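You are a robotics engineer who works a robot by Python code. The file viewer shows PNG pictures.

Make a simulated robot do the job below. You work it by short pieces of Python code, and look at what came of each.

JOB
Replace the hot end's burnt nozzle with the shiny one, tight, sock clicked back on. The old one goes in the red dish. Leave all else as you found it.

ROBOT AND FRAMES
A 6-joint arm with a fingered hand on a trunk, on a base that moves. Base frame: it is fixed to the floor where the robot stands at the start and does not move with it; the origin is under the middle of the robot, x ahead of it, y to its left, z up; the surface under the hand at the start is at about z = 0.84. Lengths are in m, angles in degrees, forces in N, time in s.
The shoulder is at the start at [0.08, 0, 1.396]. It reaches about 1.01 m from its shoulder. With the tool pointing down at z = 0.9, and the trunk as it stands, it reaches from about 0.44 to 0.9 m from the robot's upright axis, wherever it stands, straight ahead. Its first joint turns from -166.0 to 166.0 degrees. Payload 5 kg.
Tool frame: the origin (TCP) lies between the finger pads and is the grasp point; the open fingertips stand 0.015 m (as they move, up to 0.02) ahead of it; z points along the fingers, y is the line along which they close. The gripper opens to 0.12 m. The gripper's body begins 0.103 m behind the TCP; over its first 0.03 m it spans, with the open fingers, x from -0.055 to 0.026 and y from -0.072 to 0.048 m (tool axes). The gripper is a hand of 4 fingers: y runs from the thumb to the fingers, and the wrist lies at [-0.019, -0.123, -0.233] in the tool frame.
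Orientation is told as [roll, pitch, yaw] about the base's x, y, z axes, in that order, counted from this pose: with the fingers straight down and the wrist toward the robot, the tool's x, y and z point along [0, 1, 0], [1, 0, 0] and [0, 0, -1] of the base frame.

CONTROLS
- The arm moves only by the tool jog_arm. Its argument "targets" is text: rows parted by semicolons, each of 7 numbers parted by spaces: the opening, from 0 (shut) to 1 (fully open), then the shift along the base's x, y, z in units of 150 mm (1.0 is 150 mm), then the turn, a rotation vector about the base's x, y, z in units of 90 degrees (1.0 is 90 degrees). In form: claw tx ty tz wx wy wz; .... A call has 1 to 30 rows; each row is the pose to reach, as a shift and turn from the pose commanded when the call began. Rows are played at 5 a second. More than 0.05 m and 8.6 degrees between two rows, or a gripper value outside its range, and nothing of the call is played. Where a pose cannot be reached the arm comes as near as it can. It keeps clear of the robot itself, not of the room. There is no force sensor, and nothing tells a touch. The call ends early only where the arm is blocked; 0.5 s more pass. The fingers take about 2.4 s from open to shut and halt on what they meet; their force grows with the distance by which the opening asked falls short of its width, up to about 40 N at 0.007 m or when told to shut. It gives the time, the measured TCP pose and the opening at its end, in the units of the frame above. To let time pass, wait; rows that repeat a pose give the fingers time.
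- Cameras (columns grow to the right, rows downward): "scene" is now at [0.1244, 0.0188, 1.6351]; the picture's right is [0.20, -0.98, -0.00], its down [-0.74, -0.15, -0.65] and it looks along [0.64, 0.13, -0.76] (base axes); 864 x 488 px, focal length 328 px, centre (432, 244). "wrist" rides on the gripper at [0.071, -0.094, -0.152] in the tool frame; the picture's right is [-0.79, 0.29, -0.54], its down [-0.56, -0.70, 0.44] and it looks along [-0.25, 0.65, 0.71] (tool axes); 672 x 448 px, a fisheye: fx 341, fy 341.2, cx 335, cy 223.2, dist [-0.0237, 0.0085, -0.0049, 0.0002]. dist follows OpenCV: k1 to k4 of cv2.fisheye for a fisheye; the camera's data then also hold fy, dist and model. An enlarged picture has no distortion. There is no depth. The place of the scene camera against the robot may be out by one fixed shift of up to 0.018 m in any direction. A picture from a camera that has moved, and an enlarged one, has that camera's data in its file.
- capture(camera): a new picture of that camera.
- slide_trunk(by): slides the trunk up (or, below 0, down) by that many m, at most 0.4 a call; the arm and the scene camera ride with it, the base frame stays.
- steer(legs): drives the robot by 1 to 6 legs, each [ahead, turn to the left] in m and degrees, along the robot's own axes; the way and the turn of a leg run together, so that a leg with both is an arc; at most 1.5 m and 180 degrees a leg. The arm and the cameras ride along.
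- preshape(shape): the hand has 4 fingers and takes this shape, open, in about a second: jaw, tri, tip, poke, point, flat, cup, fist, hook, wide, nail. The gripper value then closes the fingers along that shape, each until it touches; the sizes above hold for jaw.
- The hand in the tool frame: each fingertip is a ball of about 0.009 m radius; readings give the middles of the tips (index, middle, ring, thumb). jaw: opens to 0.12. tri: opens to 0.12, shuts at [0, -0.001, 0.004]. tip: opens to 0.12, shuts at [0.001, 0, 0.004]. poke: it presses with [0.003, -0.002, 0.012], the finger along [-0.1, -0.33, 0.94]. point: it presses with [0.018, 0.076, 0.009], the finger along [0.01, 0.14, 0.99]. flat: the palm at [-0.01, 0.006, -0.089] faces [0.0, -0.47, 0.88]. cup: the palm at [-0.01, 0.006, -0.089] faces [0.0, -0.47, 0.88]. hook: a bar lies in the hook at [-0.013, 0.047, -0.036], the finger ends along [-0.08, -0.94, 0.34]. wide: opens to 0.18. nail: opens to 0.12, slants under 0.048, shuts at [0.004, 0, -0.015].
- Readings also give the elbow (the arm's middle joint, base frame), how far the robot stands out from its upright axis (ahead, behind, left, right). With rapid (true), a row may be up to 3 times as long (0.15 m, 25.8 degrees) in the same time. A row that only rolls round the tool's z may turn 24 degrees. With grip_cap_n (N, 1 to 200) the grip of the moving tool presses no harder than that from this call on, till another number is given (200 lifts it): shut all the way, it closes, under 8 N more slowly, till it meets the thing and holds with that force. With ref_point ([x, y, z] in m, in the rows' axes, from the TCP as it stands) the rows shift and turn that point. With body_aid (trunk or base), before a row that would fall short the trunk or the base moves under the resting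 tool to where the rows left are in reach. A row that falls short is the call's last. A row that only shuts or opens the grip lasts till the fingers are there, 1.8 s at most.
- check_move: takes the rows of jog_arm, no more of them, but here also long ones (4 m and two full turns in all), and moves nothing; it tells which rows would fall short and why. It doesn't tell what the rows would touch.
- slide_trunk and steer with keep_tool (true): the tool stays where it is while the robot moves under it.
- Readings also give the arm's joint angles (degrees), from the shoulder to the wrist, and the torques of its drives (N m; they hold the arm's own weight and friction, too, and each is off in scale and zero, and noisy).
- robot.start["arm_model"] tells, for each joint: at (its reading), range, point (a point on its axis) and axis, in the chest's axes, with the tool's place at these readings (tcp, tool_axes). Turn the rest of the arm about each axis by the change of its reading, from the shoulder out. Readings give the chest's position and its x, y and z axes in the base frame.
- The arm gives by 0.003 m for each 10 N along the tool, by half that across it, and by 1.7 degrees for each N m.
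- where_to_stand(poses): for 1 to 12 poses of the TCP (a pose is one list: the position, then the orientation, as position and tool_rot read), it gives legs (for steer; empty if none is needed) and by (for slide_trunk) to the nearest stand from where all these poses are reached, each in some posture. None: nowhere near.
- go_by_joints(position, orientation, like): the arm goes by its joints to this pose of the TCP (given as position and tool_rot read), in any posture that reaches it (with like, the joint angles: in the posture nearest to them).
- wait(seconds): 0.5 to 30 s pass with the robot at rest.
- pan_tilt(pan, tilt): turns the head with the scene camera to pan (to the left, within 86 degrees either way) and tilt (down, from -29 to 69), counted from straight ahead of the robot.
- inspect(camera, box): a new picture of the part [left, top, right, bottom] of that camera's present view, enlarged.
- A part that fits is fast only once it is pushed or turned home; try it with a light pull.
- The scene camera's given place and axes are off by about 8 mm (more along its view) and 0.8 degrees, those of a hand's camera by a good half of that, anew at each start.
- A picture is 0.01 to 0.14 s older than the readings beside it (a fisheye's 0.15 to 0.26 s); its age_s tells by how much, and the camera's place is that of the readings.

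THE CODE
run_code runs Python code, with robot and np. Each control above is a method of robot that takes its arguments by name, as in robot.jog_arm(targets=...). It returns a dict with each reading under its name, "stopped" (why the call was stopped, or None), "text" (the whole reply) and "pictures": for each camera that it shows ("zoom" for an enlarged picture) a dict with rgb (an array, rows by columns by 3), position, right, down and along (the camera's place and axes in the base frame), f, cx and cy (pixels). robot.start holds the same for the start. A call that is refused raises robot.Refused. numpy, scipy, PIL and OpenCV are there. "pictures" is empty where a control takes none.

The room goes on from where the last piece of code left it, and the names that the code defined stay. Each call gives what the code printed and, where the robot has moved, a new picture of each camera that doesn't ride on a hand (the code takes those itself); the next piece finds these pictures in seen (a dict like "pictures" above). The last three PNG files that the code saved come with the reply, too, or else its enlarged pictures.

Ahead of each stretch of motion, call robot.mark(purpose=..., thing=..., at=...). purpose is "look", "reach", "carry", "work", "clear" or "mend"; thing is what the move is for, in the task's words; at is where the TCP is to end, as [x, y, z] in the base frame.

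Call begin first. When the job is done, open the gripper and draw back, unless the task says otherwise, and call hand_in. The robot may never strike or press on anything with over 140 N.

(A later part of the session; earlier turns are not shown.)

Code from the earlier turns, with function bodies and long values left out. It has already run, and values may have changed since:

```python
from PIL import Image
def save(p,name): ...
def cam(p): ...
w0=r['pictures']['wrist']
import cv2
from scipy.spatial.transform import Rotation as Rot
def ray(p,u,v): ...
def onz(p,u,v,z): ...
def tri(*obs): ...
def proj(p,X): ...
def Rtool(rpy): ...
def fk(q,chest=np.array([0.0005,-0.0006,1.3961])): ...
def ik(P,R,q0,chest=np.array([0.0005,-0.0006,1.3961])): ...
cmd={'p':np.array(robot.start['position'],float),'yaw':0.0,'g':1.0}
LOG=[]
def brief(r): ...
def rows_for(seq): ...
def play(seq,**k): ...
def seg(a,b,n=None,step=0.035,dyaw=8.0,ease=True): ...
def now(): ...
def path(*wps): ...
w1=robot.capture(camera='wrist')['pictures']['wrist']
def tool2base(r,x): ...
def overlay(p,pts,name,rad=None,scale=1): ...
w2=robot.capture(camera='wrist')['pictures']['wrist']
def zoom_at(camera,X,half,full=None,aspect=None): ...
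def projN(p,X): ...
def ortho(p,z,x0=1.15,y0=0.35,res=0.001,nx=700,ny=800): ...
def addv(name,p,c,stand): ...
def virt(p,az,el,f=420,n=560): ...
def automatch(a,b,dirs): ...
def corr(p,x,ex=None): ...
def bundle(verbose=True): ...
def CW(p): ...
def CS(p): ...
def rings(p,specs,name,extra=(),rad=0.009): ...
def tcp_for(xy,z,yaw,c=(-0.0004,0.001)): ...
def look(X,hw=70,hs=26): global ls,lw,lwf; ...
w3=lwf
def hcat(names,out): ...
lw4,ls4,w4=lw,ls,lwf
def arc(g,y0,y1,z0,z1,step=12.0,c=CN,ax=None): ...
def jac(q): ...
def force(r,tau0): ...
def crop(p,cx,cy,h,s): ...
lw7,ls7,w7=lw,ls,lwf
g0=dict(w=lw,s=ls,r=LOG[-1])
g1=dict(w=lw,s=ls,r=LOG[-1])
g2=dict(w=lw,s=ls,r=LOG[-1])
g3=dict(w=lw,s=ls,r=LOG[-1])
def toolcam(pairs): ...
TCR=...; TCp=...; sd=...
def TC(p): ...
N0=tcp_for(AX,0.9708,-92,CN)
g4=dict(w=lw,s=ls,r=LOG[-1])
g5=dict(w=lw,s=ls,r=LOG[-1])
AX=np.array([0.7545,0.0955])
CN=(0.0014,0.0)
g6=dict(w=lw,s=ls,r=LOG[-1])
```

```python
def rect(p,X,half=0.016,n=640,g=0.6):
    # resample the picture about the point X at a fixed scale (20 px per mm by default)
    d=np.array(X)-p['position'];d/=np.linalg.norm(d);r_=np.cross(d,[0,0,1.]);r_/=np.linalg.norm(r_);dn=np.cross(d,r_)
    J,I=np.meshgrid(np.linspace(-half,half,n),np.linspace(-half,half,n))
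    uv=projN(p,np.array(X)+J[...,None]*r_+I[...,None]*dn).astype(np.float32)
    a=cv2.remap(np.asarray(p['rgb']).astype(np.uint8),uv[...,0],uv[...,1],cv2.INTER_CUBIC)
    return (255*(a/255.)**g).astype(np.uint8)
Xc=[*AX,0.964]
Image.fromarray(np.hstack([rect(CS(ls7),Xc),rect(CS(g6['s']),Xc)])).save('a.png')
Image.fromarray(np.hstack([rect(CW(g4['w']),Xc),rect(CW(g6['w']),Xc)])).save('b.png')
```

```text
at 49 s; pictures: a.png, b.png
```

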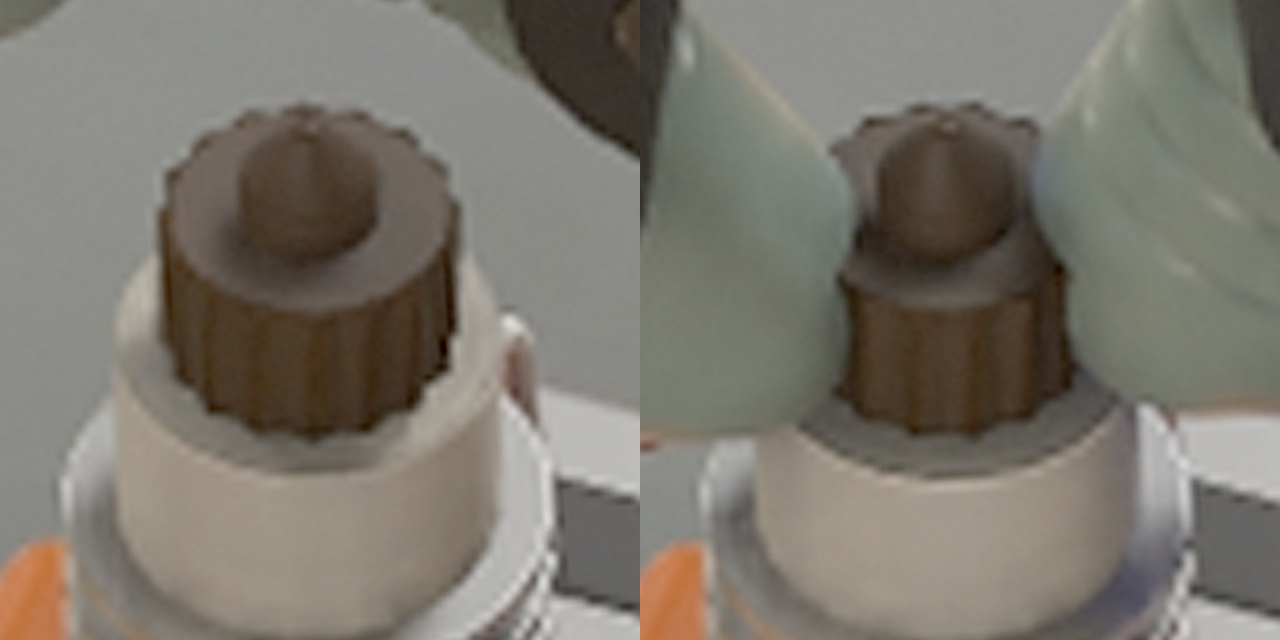

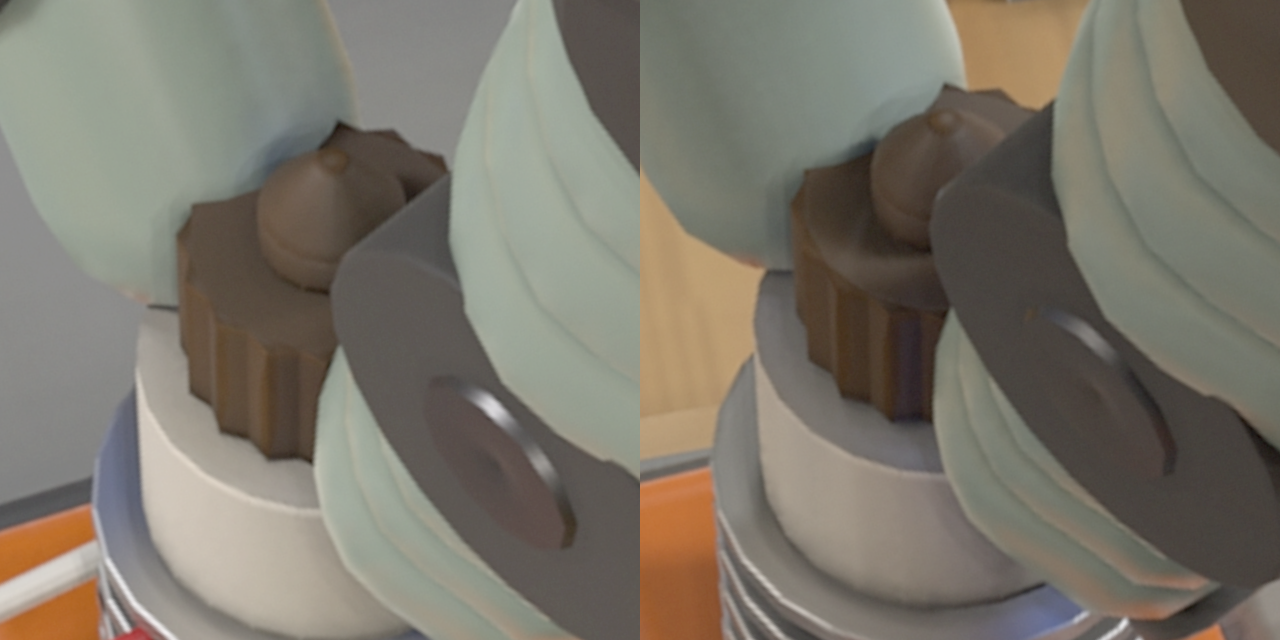

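```python
def stroke(y0,y1,z0,z1,cap,lift=0.0,step=14,op=0.26):
    p=cmd['p'].copy();yb=cmd['yaw']
    seq=[(op,p,yb)]+arc(op,yb,y0,p[2],z0,step=21,c=CN)
    seq+=[(0.0,seq[-1][1],y0)]
    r=play(seq,grip_cap_n=cap)
    t=r['fingertips'];ok=abs(t[0][0]-t[3][0])<0.006 and 0.022<t[0][1]-t[3][1]<0.034
    if r['stopped'] or not ok: print('CHECK GRIP');return r
    seq=arc(0,y0,y1,z0,z1,step=step,c=CN)
    if lift: seq[-1]=(0,seq[-1][1]+[0,0,lift],y1);seq[-2]=(0,seq[-2][1]+[0,0,lift/2],seq[-2][2])
    return play(seq)
def check(ref):
    look(np.array([*AX,0.968]),hw=40,hs=20)
    g=dict(w=lw,s=ls,r=LOG[-1]);Xc=[*AX,0.964]
    Image.fromarray(np.hstack([rect(CS(ref['s']),Xc),rect(CS(g['s']),Xc)])).save('c.png');return g
robot.mark(purpose='work',thing='burnt nozzle',at=tcp_for(AX,0.974,94,CN).tolist())
r=stroke(-92,94,0.9713,0.9720,22,lift=0.002)
g7=check(g6)
```

```text
t 54.6 stop None pos [0.7539, 0.0957, 0.9713] rot [0.1, -0.2, -92.0] w 0.0086
  tips [[0.0022, 0.012, 0.0059], [-0.0106, -0.0043, -0.0628], [-0.0329, -0.0084, -0.0719], [0.0003, -0.0133, 0.0032]]
  q [-18.5, 54.0, 0.0, 45.1, -37.0, -109.5, 101.1] tau [1.16, 28.43, -2.34, 8.82, -0.54, -0.17, -0.45]
t 58.0 stop None pos [0.7544, 0.0963, 0.9739] rot [0.0, 0.0, 94.2] w 0.0077
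  tips [[0.0022, 0.012, 0.0059], [-0.0111, -0.0027, -0.0687], [-0.0332, -0.0049, -0.0779], [0.0013, -0.0143, 0.0024]]
  q [2.1, 56.6, 0.0, 40.1, 37.3, -99.1, -91.0] tau [1.3, 29.95, -1.65, 9.83, 1.61, -0.04, -0.31]
at 58 s; pictures: scene, a.png, b.png, c.png
```

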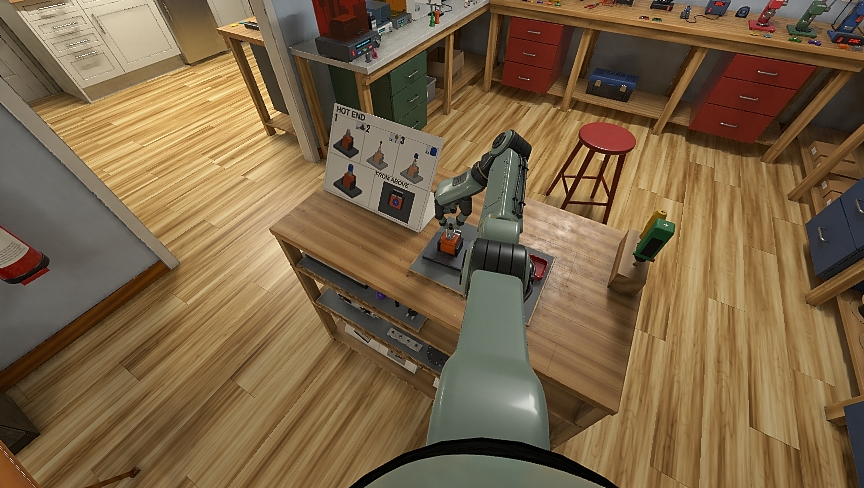

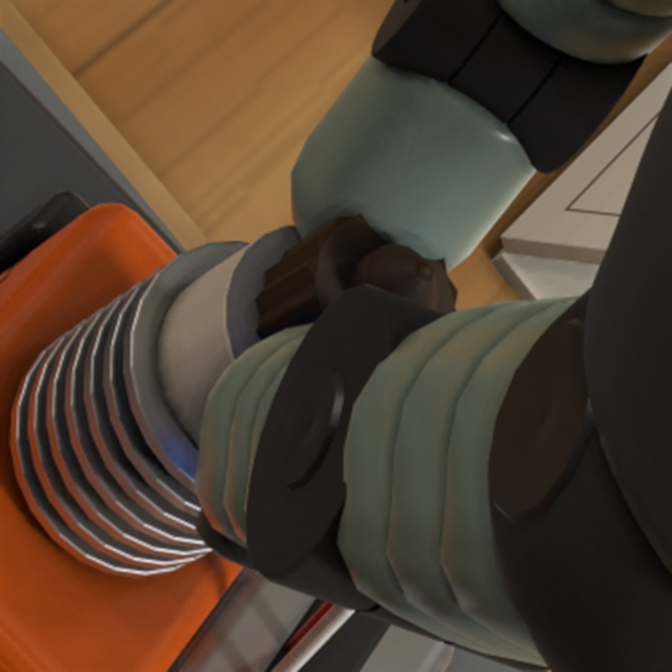

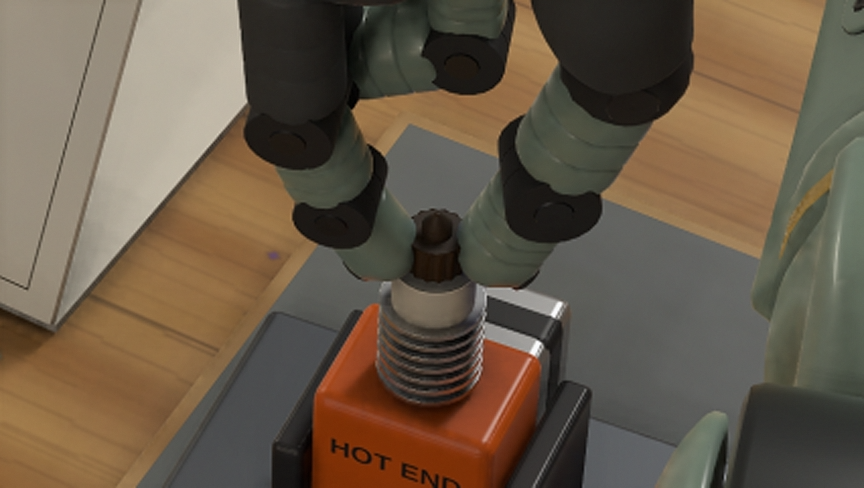

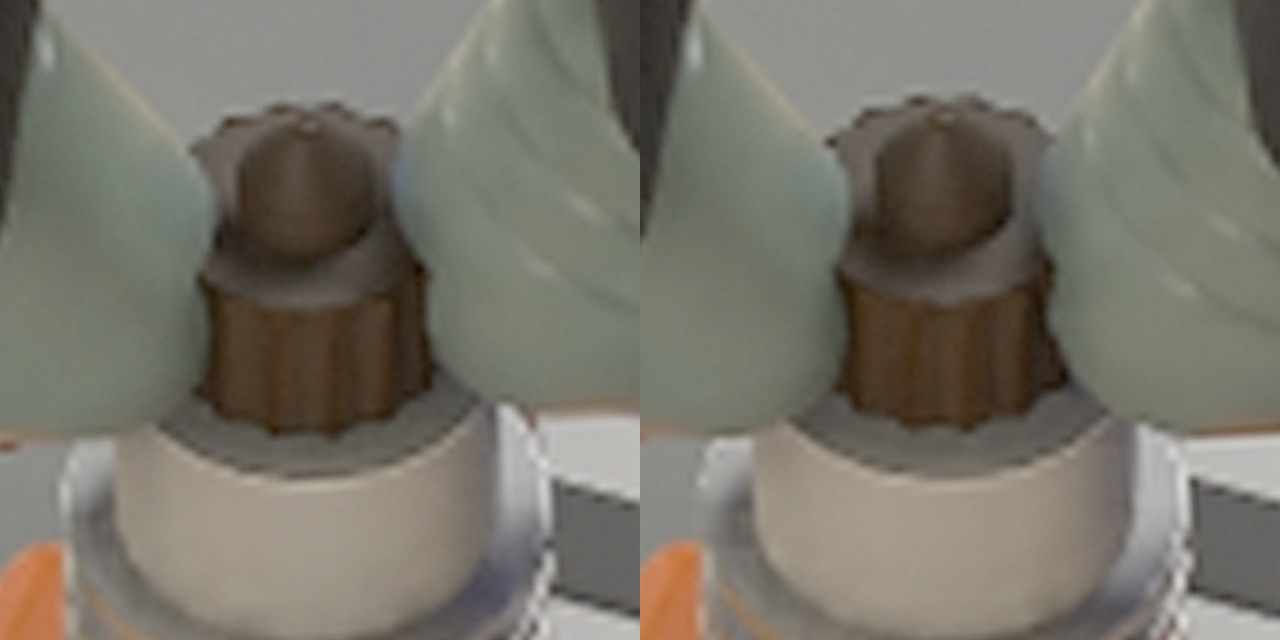

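```python
robot.mark(purpose='work',thing='burnt nozzle',at=tcp_for(AX,0.975,94,CN).tolist())
r=stroke(-92,94,0.9718,0.9727,22,lift=0.002)
g8=check(g7)
```

```text
t 63.8 stop None pos [0.753, 0.0947, 0.9717] rot [0.2, -0.2, -92.1] w 0.0081
  tips [[0.0018, 0.0106, 0.0046], [-0.0108, -0.0032, -0.0628], [-0.0338, -0.0077, -0.0707], [-0.0002, -0.0159, 0.0029]]
  q [-18.4, 53.7, 0.0, 45.9, -37.0, -109.8, 100.7] tau [-1.43, 28.34, -1.41, 9.44, -0.32, 0.19, -0.44]
t 67.3 stop None pos [0.7559, 0.0973, 0.973] rot [-0.3, -0.2, 94.2] w 0.0073
  tips [[0.0034, 0.0121, 0.0055], [-0.011, -0.0025, -0.0687], [-0.0328, -0.0045, -0.0778], [0.0019, -0.0154, 0.0027]]
  q [2.1, 56.7, 0.0, 40.1, 37.6, -99.0, -91.1] tau [3.0, 29.13, -1.71, 9.04, 1.04, -0.55, -0.31]
at 67 s; pictures: scene, a.png, b.png, c.png
```

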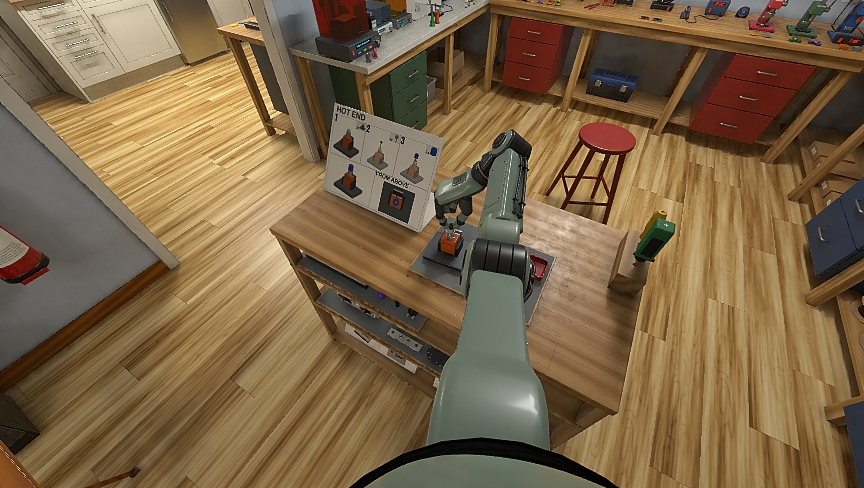

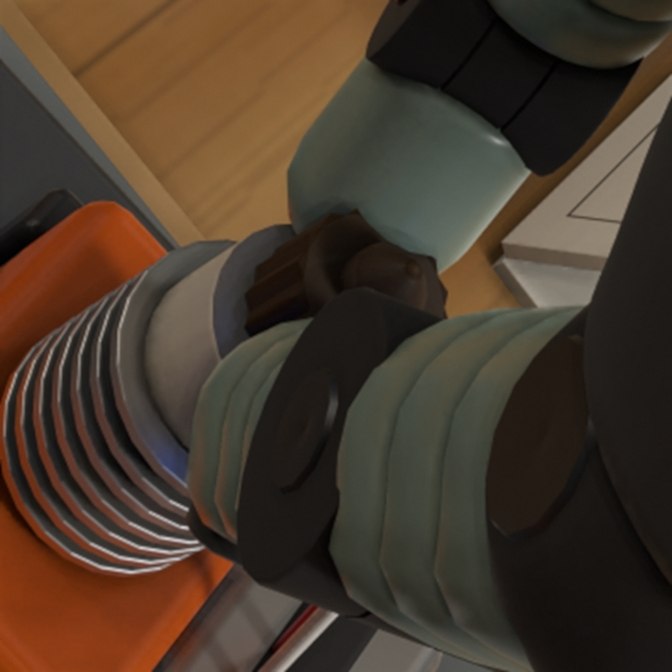

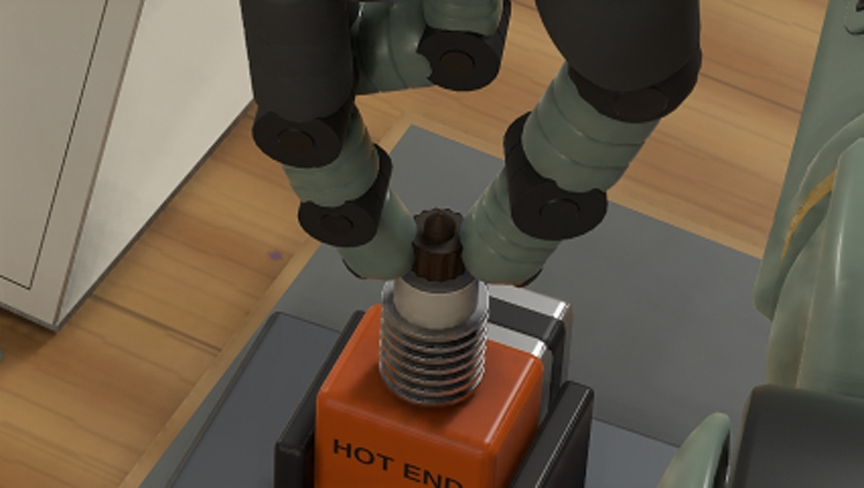

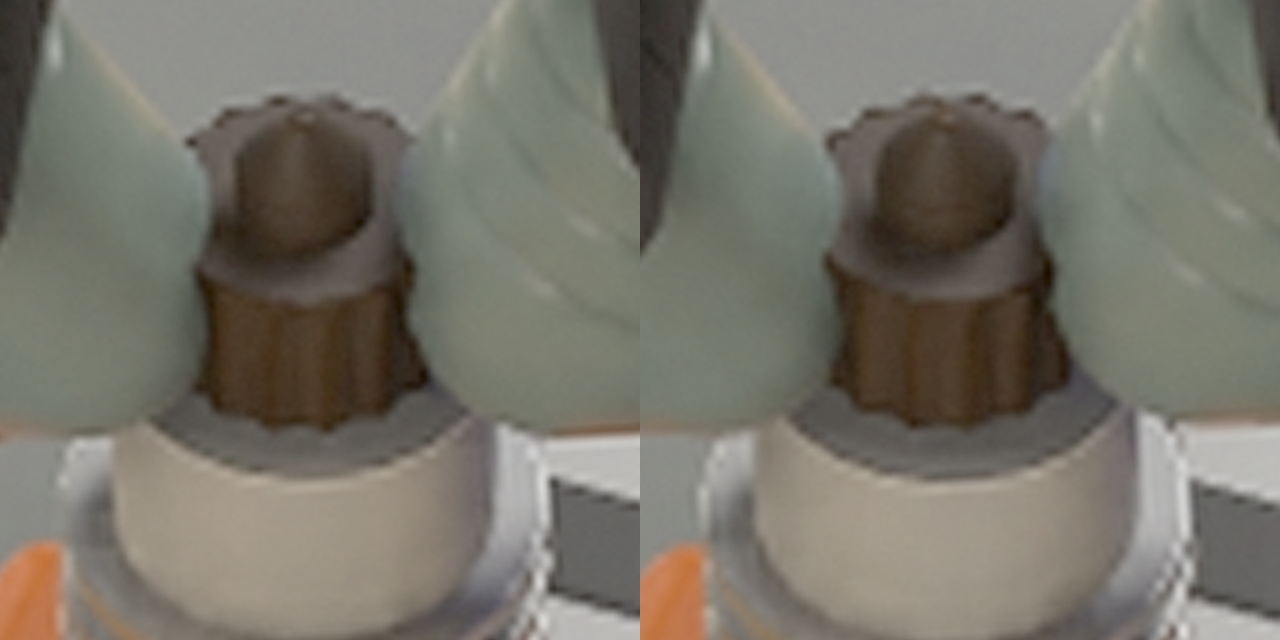

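```python
CN=(0.0016,-0.001)
robot.mark(purpose='work',thing='burnt nozzle',at=tcp_for(AX,0.976,94,CN).tolist())
r=stroke(-92,94,0.9721,0.9732,22,lift=0.003)
g9=check(g8)
```

```text
t 73.1 stop None pos [0.7526, 0.0953, 0.9713] rot [-0.1, -0.1, -91.7] w 0.0108
  tips [[0.0025, 0.0129, 0.0033], [-0.0122, -0.0034, -0.0616], [-0.0327, -0.0077, -0.0709], [-0.0013, -0.0143, 0.0029]]
  q [-18.5, 53.8, 0.0, 45.6, -37.0, -109.8, 100.4] tau [3.07, 29.46, -1.42, 9.21, -1.39, 0.17, -0.28]
t 76.8 stop None pos [0.756, 0.0972, 0.9736] rot [0.1, -0.2, 94.4] w 0.0109
  tips [[0.0025, 0.0129, 0.0033], [-0.0107, -0.0031, -0.0685], [-0.0334, -0.0061, -0.0784], [-0.0013, -0.0143, 0.0029]]
  q [2.1, 56.9, 0.0, 39.6, 37.5, -99.1, -91.1] tau [-0.95, 32.38, -1.46, 10.69, 3.0, -0.85, -0.12]
at 77 s; pictures: scene, a.png, b.png, c.png
```

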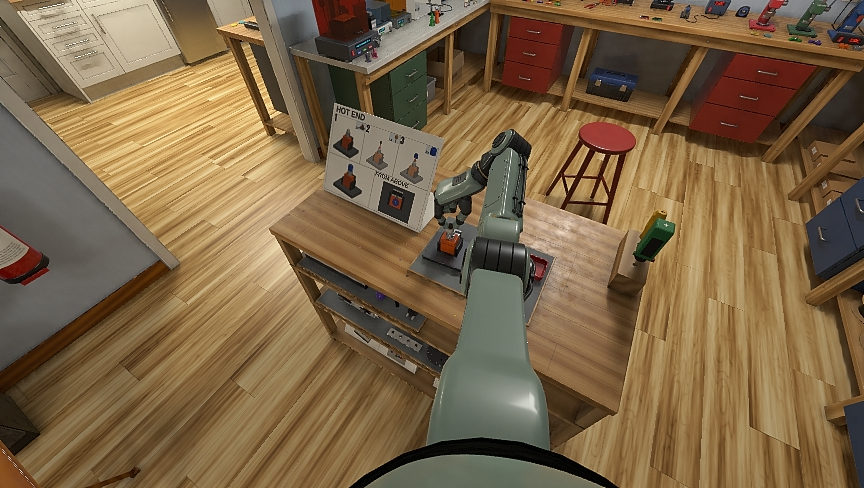

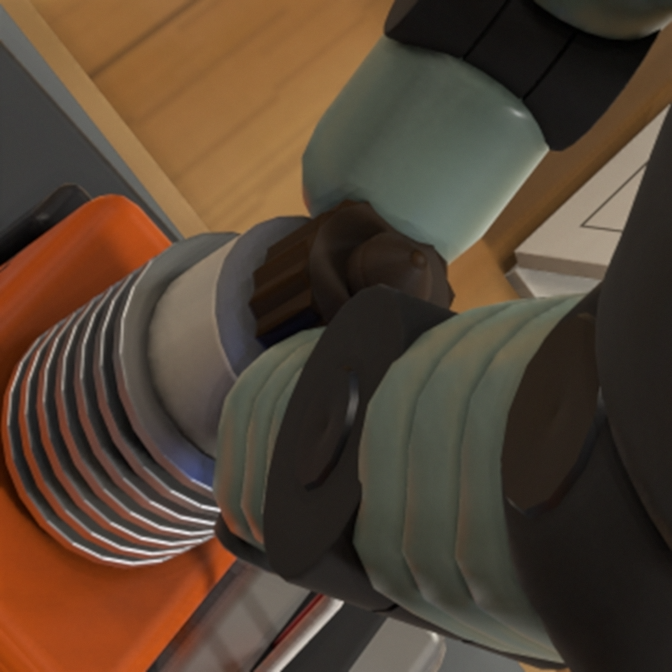

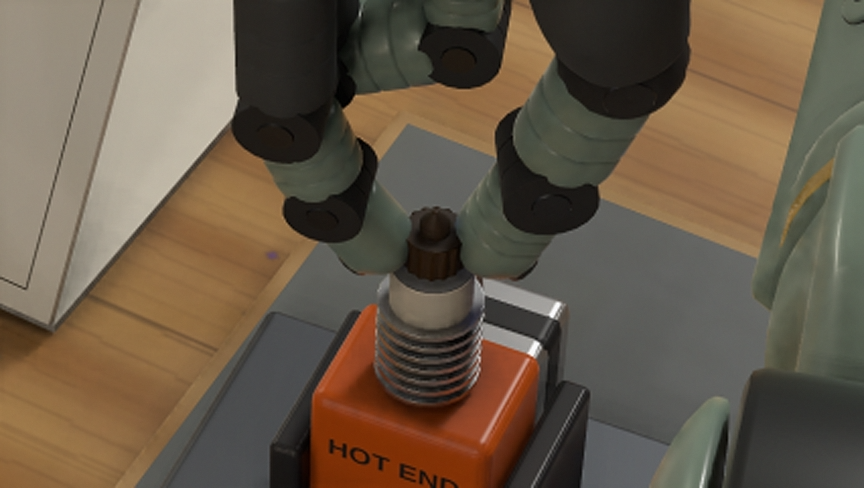

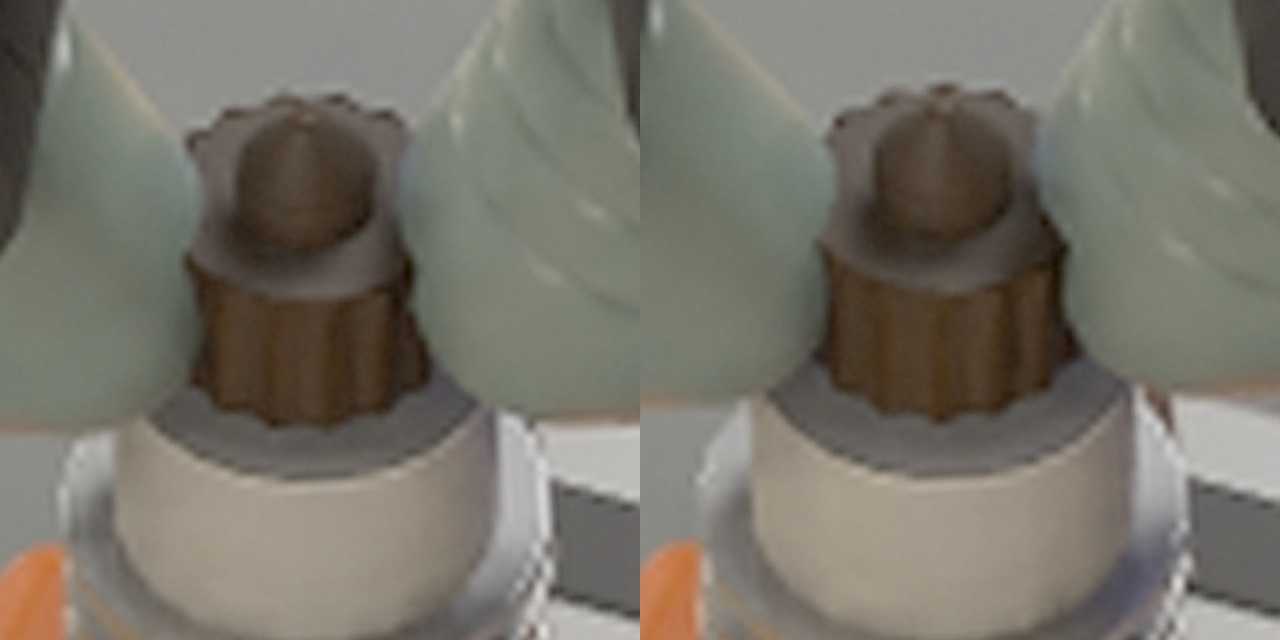

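```python
CN=(0.0011,-0.0005)
robot.mark(purpose='work',thing='burnt nozzle',at=tcp_for(AX,0.976,94,CN).tolist())
r=stroke(-92,94,0.9724,0.9735,22,lift=0.0025)
g10=check(g9)
```

```text
t 83.0 stop None pos [0.7528, 0.0969, 0.9705] rot [-0.4, 0.0, -92.0] w 0.01
  tips [[0.0145, 0.0045, 0.0017], [-0.0106, -0.004, -0.0636], [-0.033, -0.0085, -0.0715], [-0.0079, -0.0078, 0.0013]]
  q [-18.5, 53.8, 0.0, 45.5, -36.8, -110.0, 100.7] tau [3.19, 31.14, -1.85, 10.86, -1.84, 0.87, -0.15]
CHECK GRIP
at 83 s; pictures: scene, a.png, b.png, c.png
```

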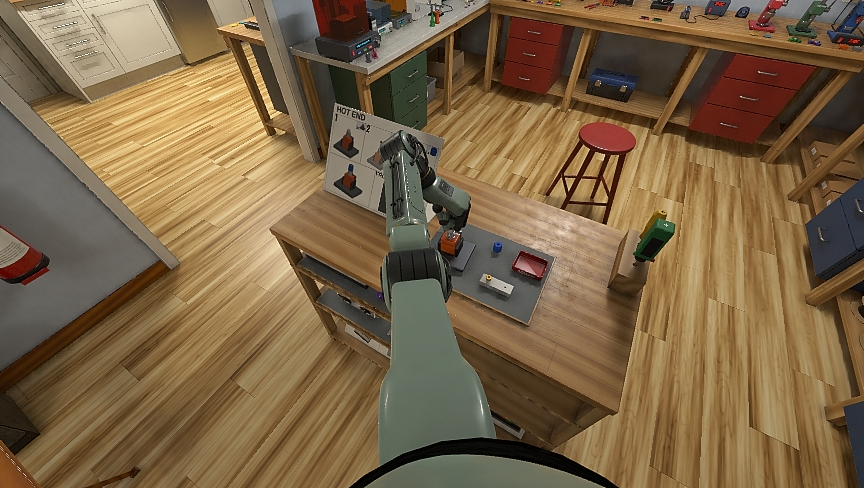

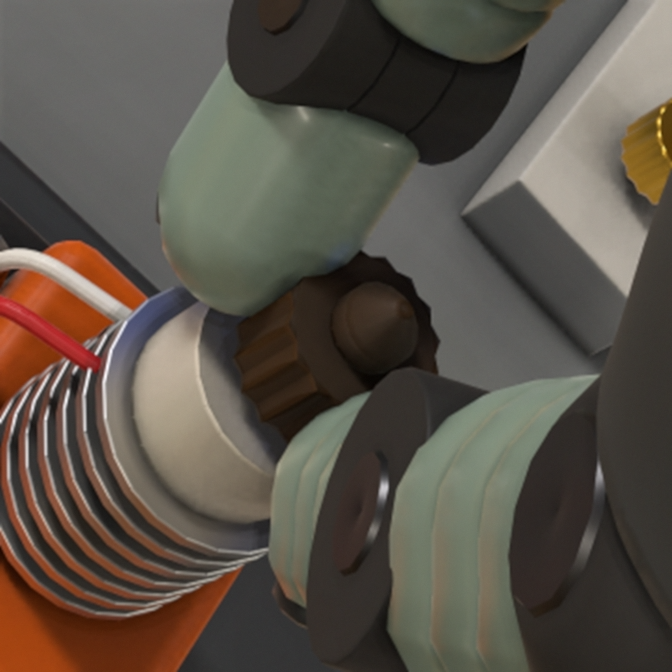

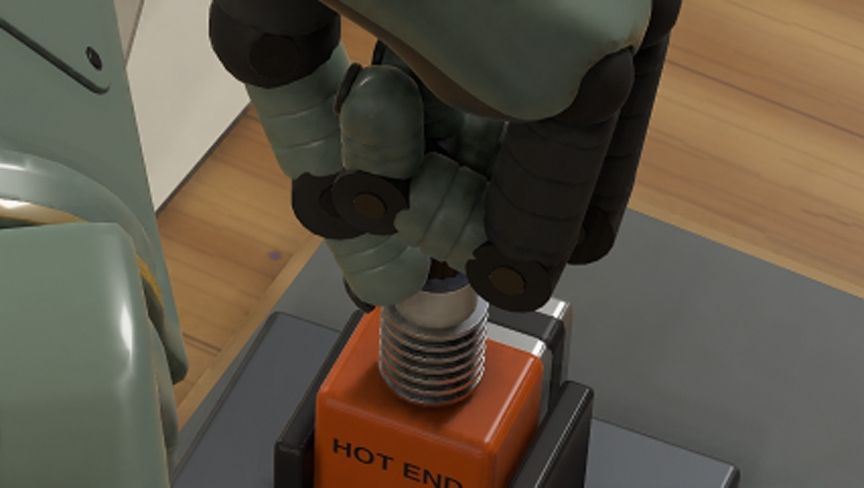

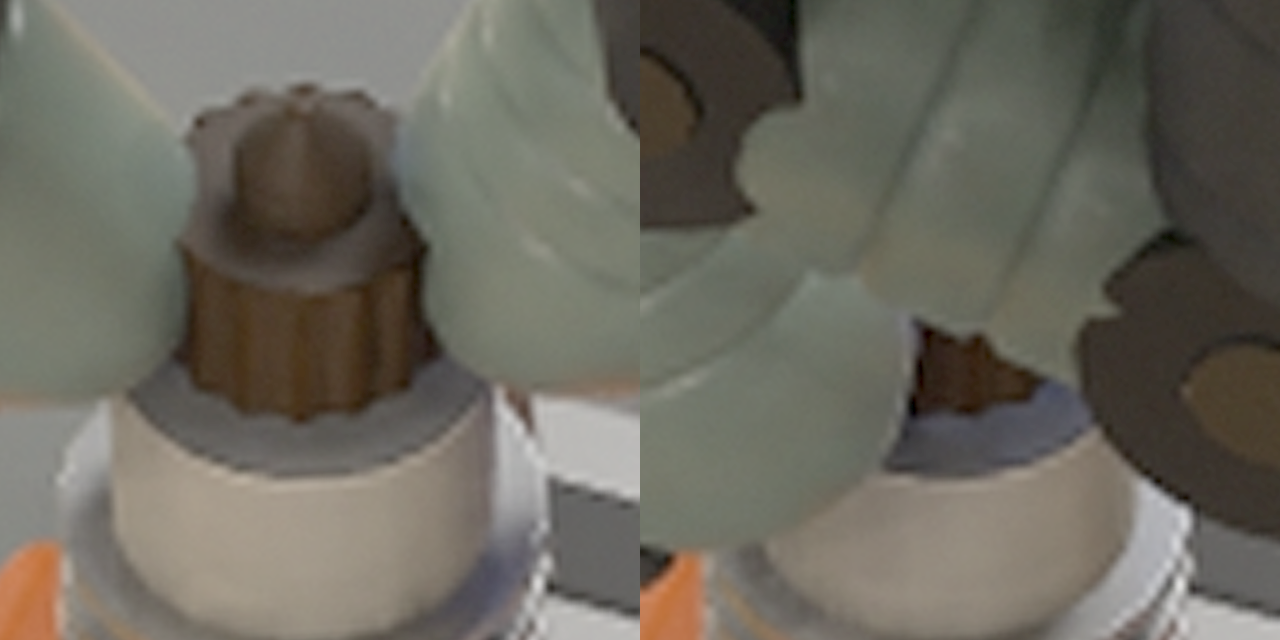

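```python
robot.mark(purpose='mend',thing='burnt nozzle',at=cmd['p'].tolist())
p=cmd['p'].copy()
r=play([(0.24,p,-92)])
CN=(0.0008,-0.0005);p=tcp_for(AX,0.9728,-92,CN)
t=r['fingertips']
if t[0][1]>0.018 and t[3][1]<-0.018 and abs(t[0][0])<0.004:
    r=play([(0.22,p,-92),(0.0,p,-92)],grip_cap_n=11)
g10=check(g9)
```

```text
t 84.2 stop None pos [0.7525, 0.0953, 0.9737] rot [-0.2, -0.1, -92.0] w 0.0286
  tips [[0.001, 0.024, 0.005], [-0.0116, -0.0039, -0.056], [-0.0321, -0.0087, -0.0654], [-0.0002, -0.0252, 0.0028]]
  q [-18.4, 53.9, 0.0, 45.6, -36.8, -109.9, 100.6] tau [1.29, 28.72, -1.31, 9.49, -0.78, 0.04, -0.38]
t 85.7 stop None pos [0.7534, 0.0948, 0.973] rot [-0.3, -0.1, -92.0] w 0.0107
  tips [[0.0016, 0.0123, 0.0054], [-0.0121, -0.0046, -0.0572], [-0.0327, -0.0072, -0.0682], [0.0001, -0.0158, 0.0028]]
  q [-18.3, 54.3, 0.0, 45.0, -36.8, -109.7, 100.8] tau [0.28, 28.51, -1.18, 9.22, -0.62, -0.01, -0.36]
at 86 s; pictures: scene, a.png, b.png, c.png
```

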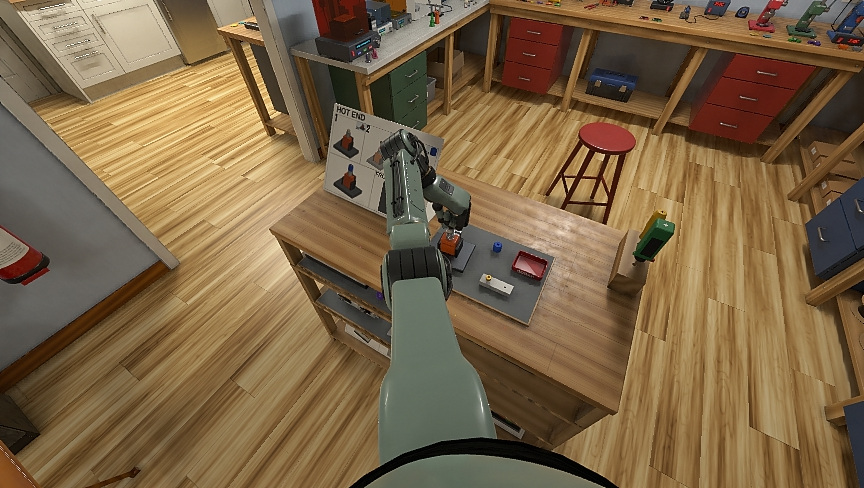

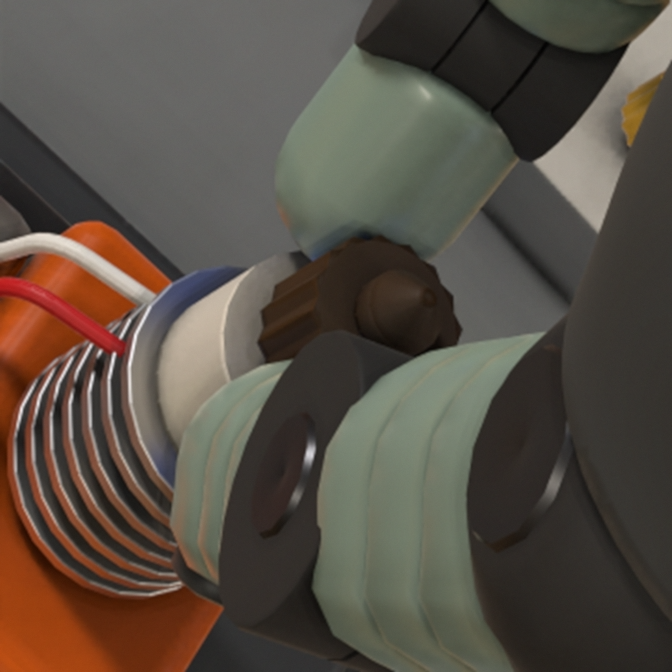

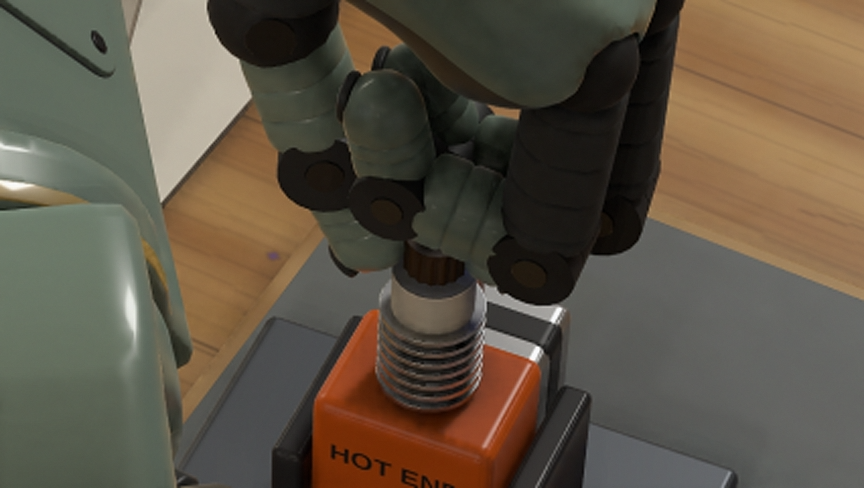

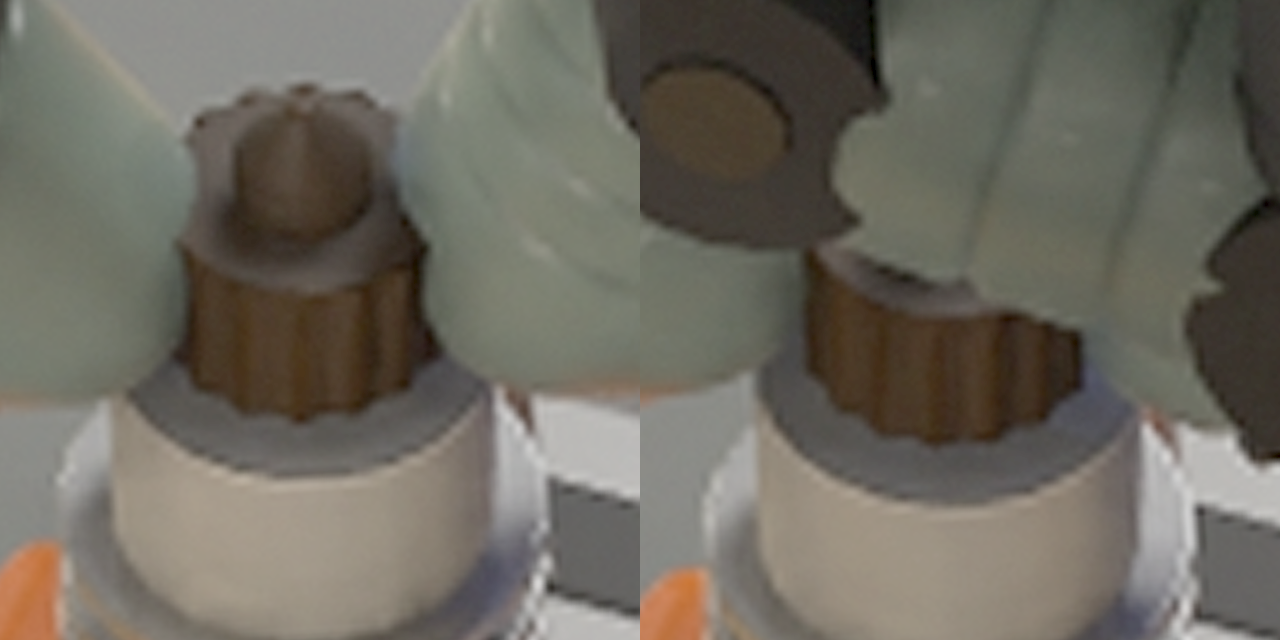

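```python
REF=dict(s=CS(g6['s']),ax=np.array([0.7545,0.0955]))
def plan_view(p,c,z,half,n):
    I,J=np.mgrid[0:n,0:n];s=2*half/(n-1)
    X=np.stack([c[0]+half-I*s,c[1]+half-J*s,np.full(I.shape,z)],-1);uv=projN(p,X).astype(np.float32)
    return cv2.remap(np.asarray(p['rgb']).astype(np.uint8),uv[...,0],uv[...,1],cv2.INTER_CUBIC)
def track(s):
    c=REF['ax']+[-0.012,-0.002]
    T=plan_view(REF['s'],c,0.935,0.014,281);A=plan_view(CS(s),c,0.935,0.024,481)
    m=cv2.matchTemplate(A,T,cv2.TM_CCOEFF_NORMED);_,mx,_,(j,i)=cv2.minMaxLoc(m)
    return REF['ax']-np.array([i-100,j-100])*1e-4,round(mx,3)
for g in (g3,g4,g5,g7,g8,g9,g10): print(track(g['s']))
AX=track(g10['s'])[0];CN=(0.0008,-0.0012)
robot.mark(purpose='work',thing='burnt nozzle',at=tcp_for(AX,0.976,94,CN).tolist())
seq=arc(0,-92,94,0.9728,0.9740,step=14,c=CN)
seq[-1]=(0,seq[-1][1]+[0,0,0.002],94);seq[-2]=(0,seq[-2][1]+[0,0,0.001],seq[-2][2])
r=play(seq)
g11=check(g9);print(track(g11['s']))
```

```text
(array([0.7547, 0.0956]), 0.97)
(array([0.7546, 0.0956]), 0.969)
(array([0.7546, 0.0956]), 0.964)
(array([0.7546, 0.0956]), 0.977)
(array([0.7544, 0.0955]), 0.984)
(array([0.7545, 0.0957]), 0.98)
(array([0.7527, 0.0952]), 0.964)
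t 89.2 stop None pos [0.7516, 0.0967, 0.9748] rot [-0.1, 0.2, 93.9] w 0.0107
  tips [[0.002, 0.0127, 0.0053], [-0.011, -0.0021, -0.0685], [-0.0328, -0.0049, -0.0768], [0.0005, -0.0162, 0.002]]
  q [2.0, 55.4, 0.0, 43.0, 37.3, -100.2, -89.8] tau [1.69, 33.07, -1.92, 10.9, 1.93, 0.88, -0.48]
(array([0.7529, 0.0951]), 0.964)
at 89 s; pictures: scene, a.png, b.png, c.png
```

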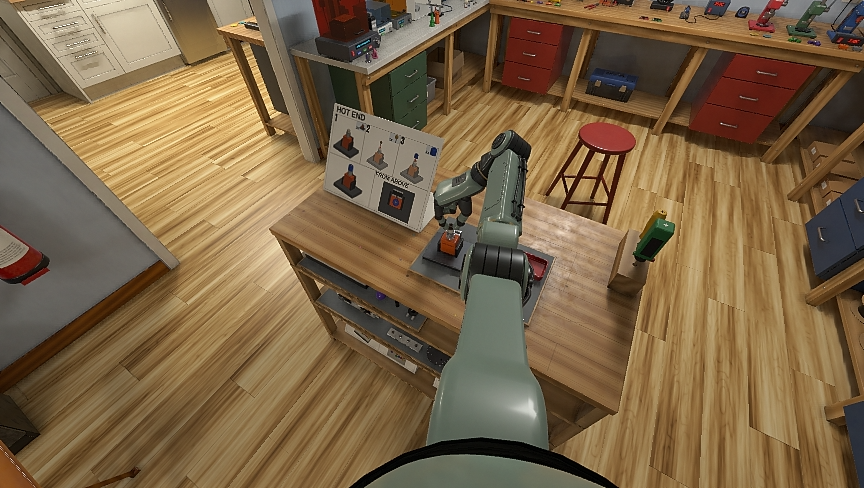

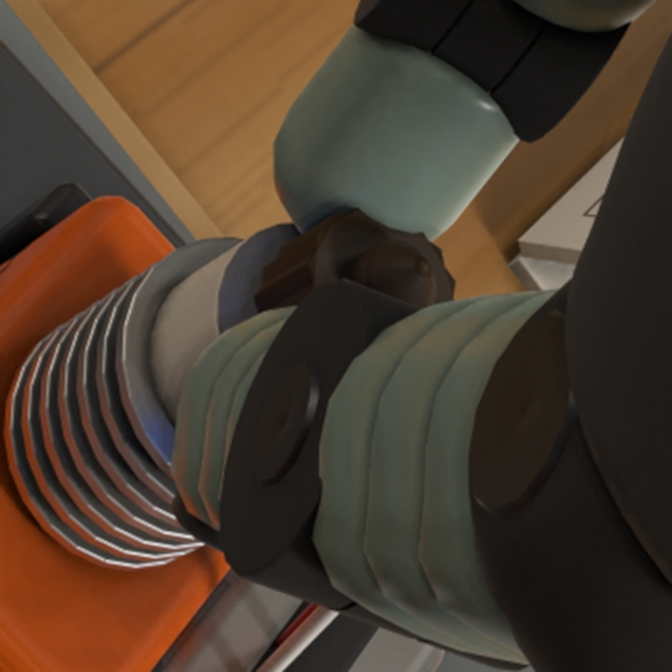

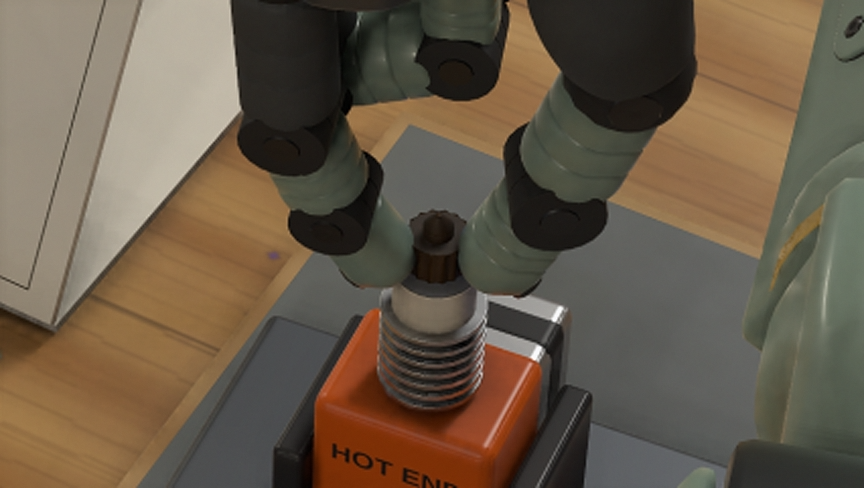

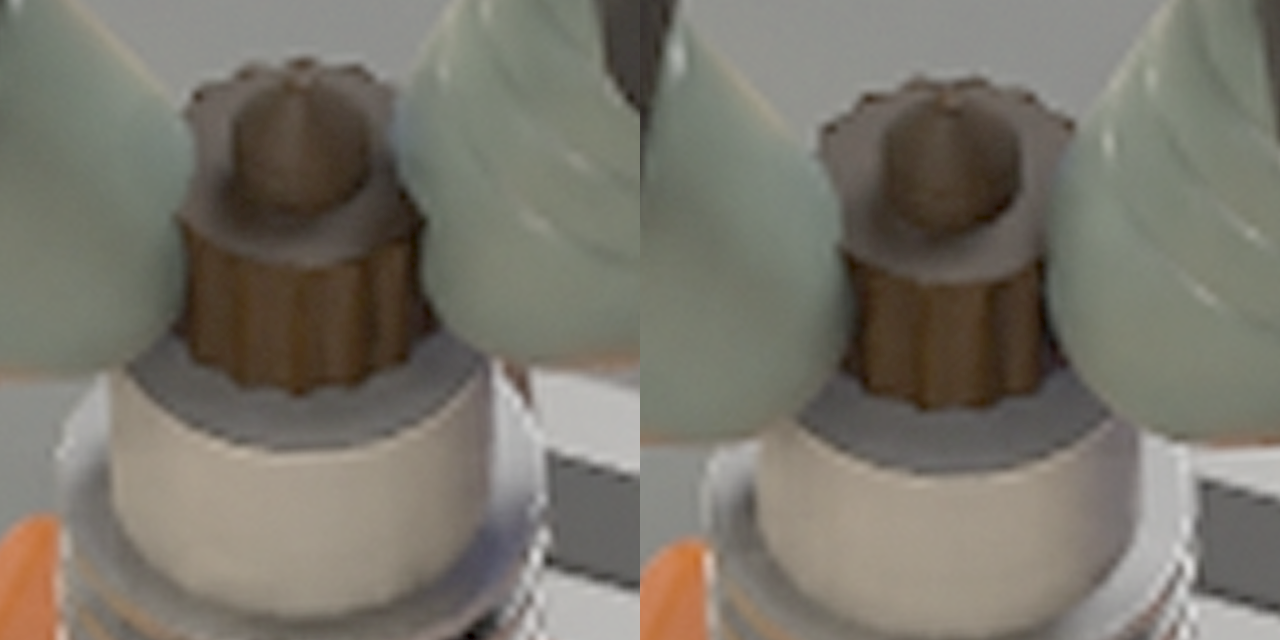

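```python
AX=np.array([0.7530,0.0951]);CN=(0.0006,-0.001)
robot.mark(purpose='work',thing='burnt nozzle',at=tcp_for(AX,0.9768,94,CN).tolist())
r=stroke(-92,94,0.9733,0.9745,11,lift=0.002,op=0.24)
g12=check(g11);print(track(g12['s']))
```

```text
t 95.0 stop None pos [0.7521, 0.0939, 0.9719] rot [0.1, -0.1, -92.1] w 0.0106
  tips [[0.002, 0.0127, 0.0053], [-0.0103, -0.0038, -0.0619], [-0.0337, -0.0086, -0.071], [0.0003, -0.0159, 0.0034]]
  q [-18.4, 53.3, 0.0, 46.8, -37.0, -110.2, 100.3] tau [1.68, 29.05, -1.53, 9.29, -0.89, -0.06, -0.43]
t 98.6 stop None pos [0.754, 0.0964, 0.9739] rot [-0.1, -0.1, 94.0] w 0.0099
  tips [[0.002, 0.0127, 0.0053], [-0.0103, -0.003, -0.07], [-0.0333, -0.0051, -0.0774], [0.0008, -0.0161, 0.0034]]
  q [2.0, 56.0, 0.0, 41.6, 37.5, -99.6, -90.2] tau [1.38, 31.13, -1.51, 11.01, 1.71, 0.13, -0.32]
(array([0.7529, 0.0952]), 0.962)
at 99 s; pictures: scene, a.png, b.png, c.png
```

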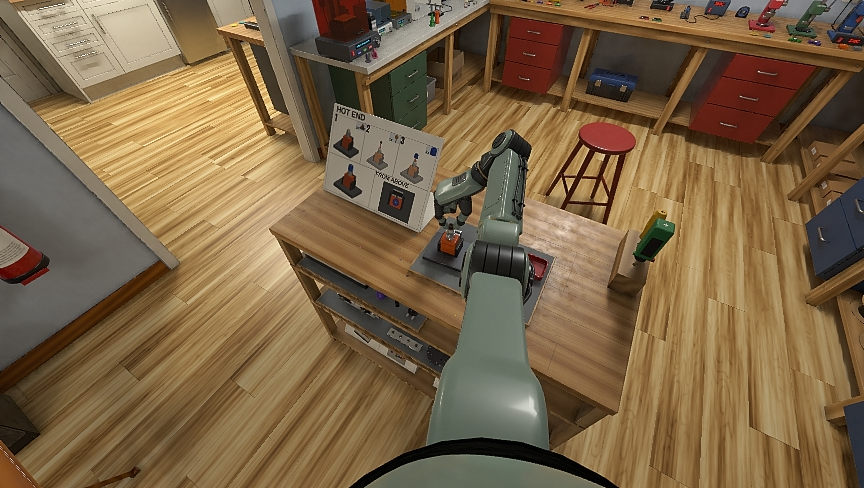

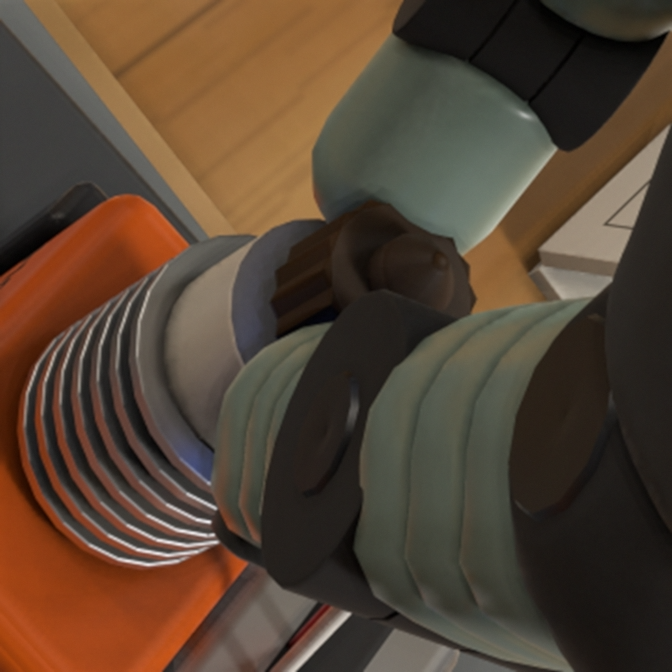

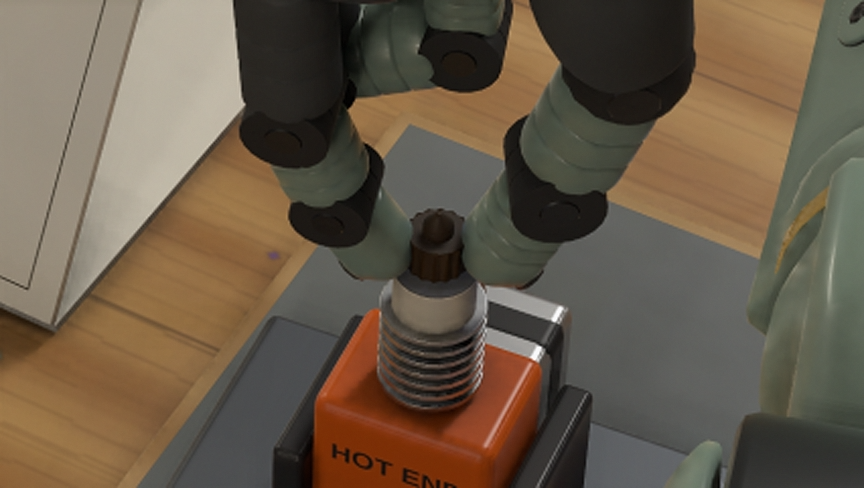

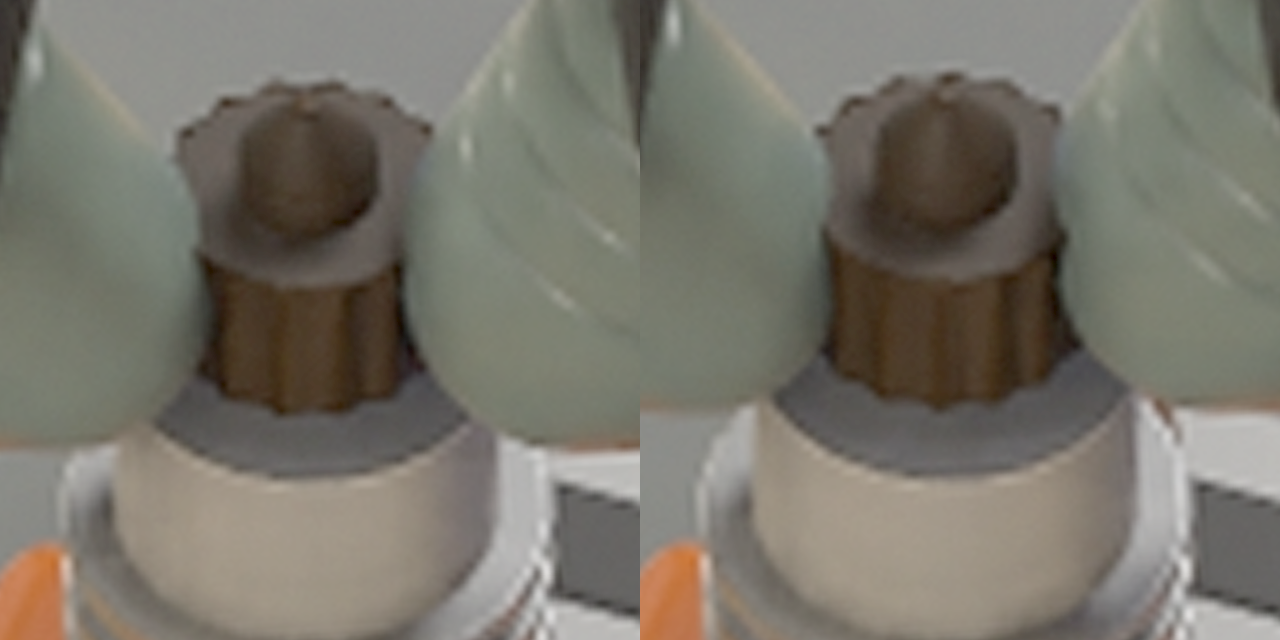

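```python
robot.mark(purpose='work',thing='burnt nozzle',at=tcp_for(AX,0.9772,94,CN).tolist())
r=stroke(-92,94,0.9738,0.9750,11,lift=0.002,op=0.24)
g13=check(g12);print(track(g13['s']))
```

```text
t 104.3 stop None pos [0.7526, 0.0937, 0.9734] rot [0.0, -0.1, -92.1] w 0.0087
  tips [[0.002, 0.0127, 0.0053], [-0.0104, -0.0039, -0.0629], [-0.0324, -0.0084, -0.0723], [0.0, -0.0167, 0.0037]]
  q [-18.4, 53.8, 0.0, 46.1, -37.1, -110.1, 100.5] tau [1.34, 28.83, -1.89, 8.76, -0.88, -0.01, -0.37]
t 108.0 stop None pos [0.7524, 0.0975, 0.9739] rot [0.0, -0.2, 94.0] w 0.0105
  tips [[0.002, 0.0127, 0.0053], [-0.0115, -0.0029, -0.0685], [-0.0332, -0.0056, -0.0774], [0.001, -0.016, 0.0031]]
  q [2.1, 56.0, 0.0, 41.8, 37.6, -99.8, -90.1] tau [2.3, 31.6, -1.63, 10.32, 1.69, -0.14, -0.21]
(array([0.7532, 0.0951]), 0.964)
at 108 s; pictures: scene, a.png, b.png, c.png
```

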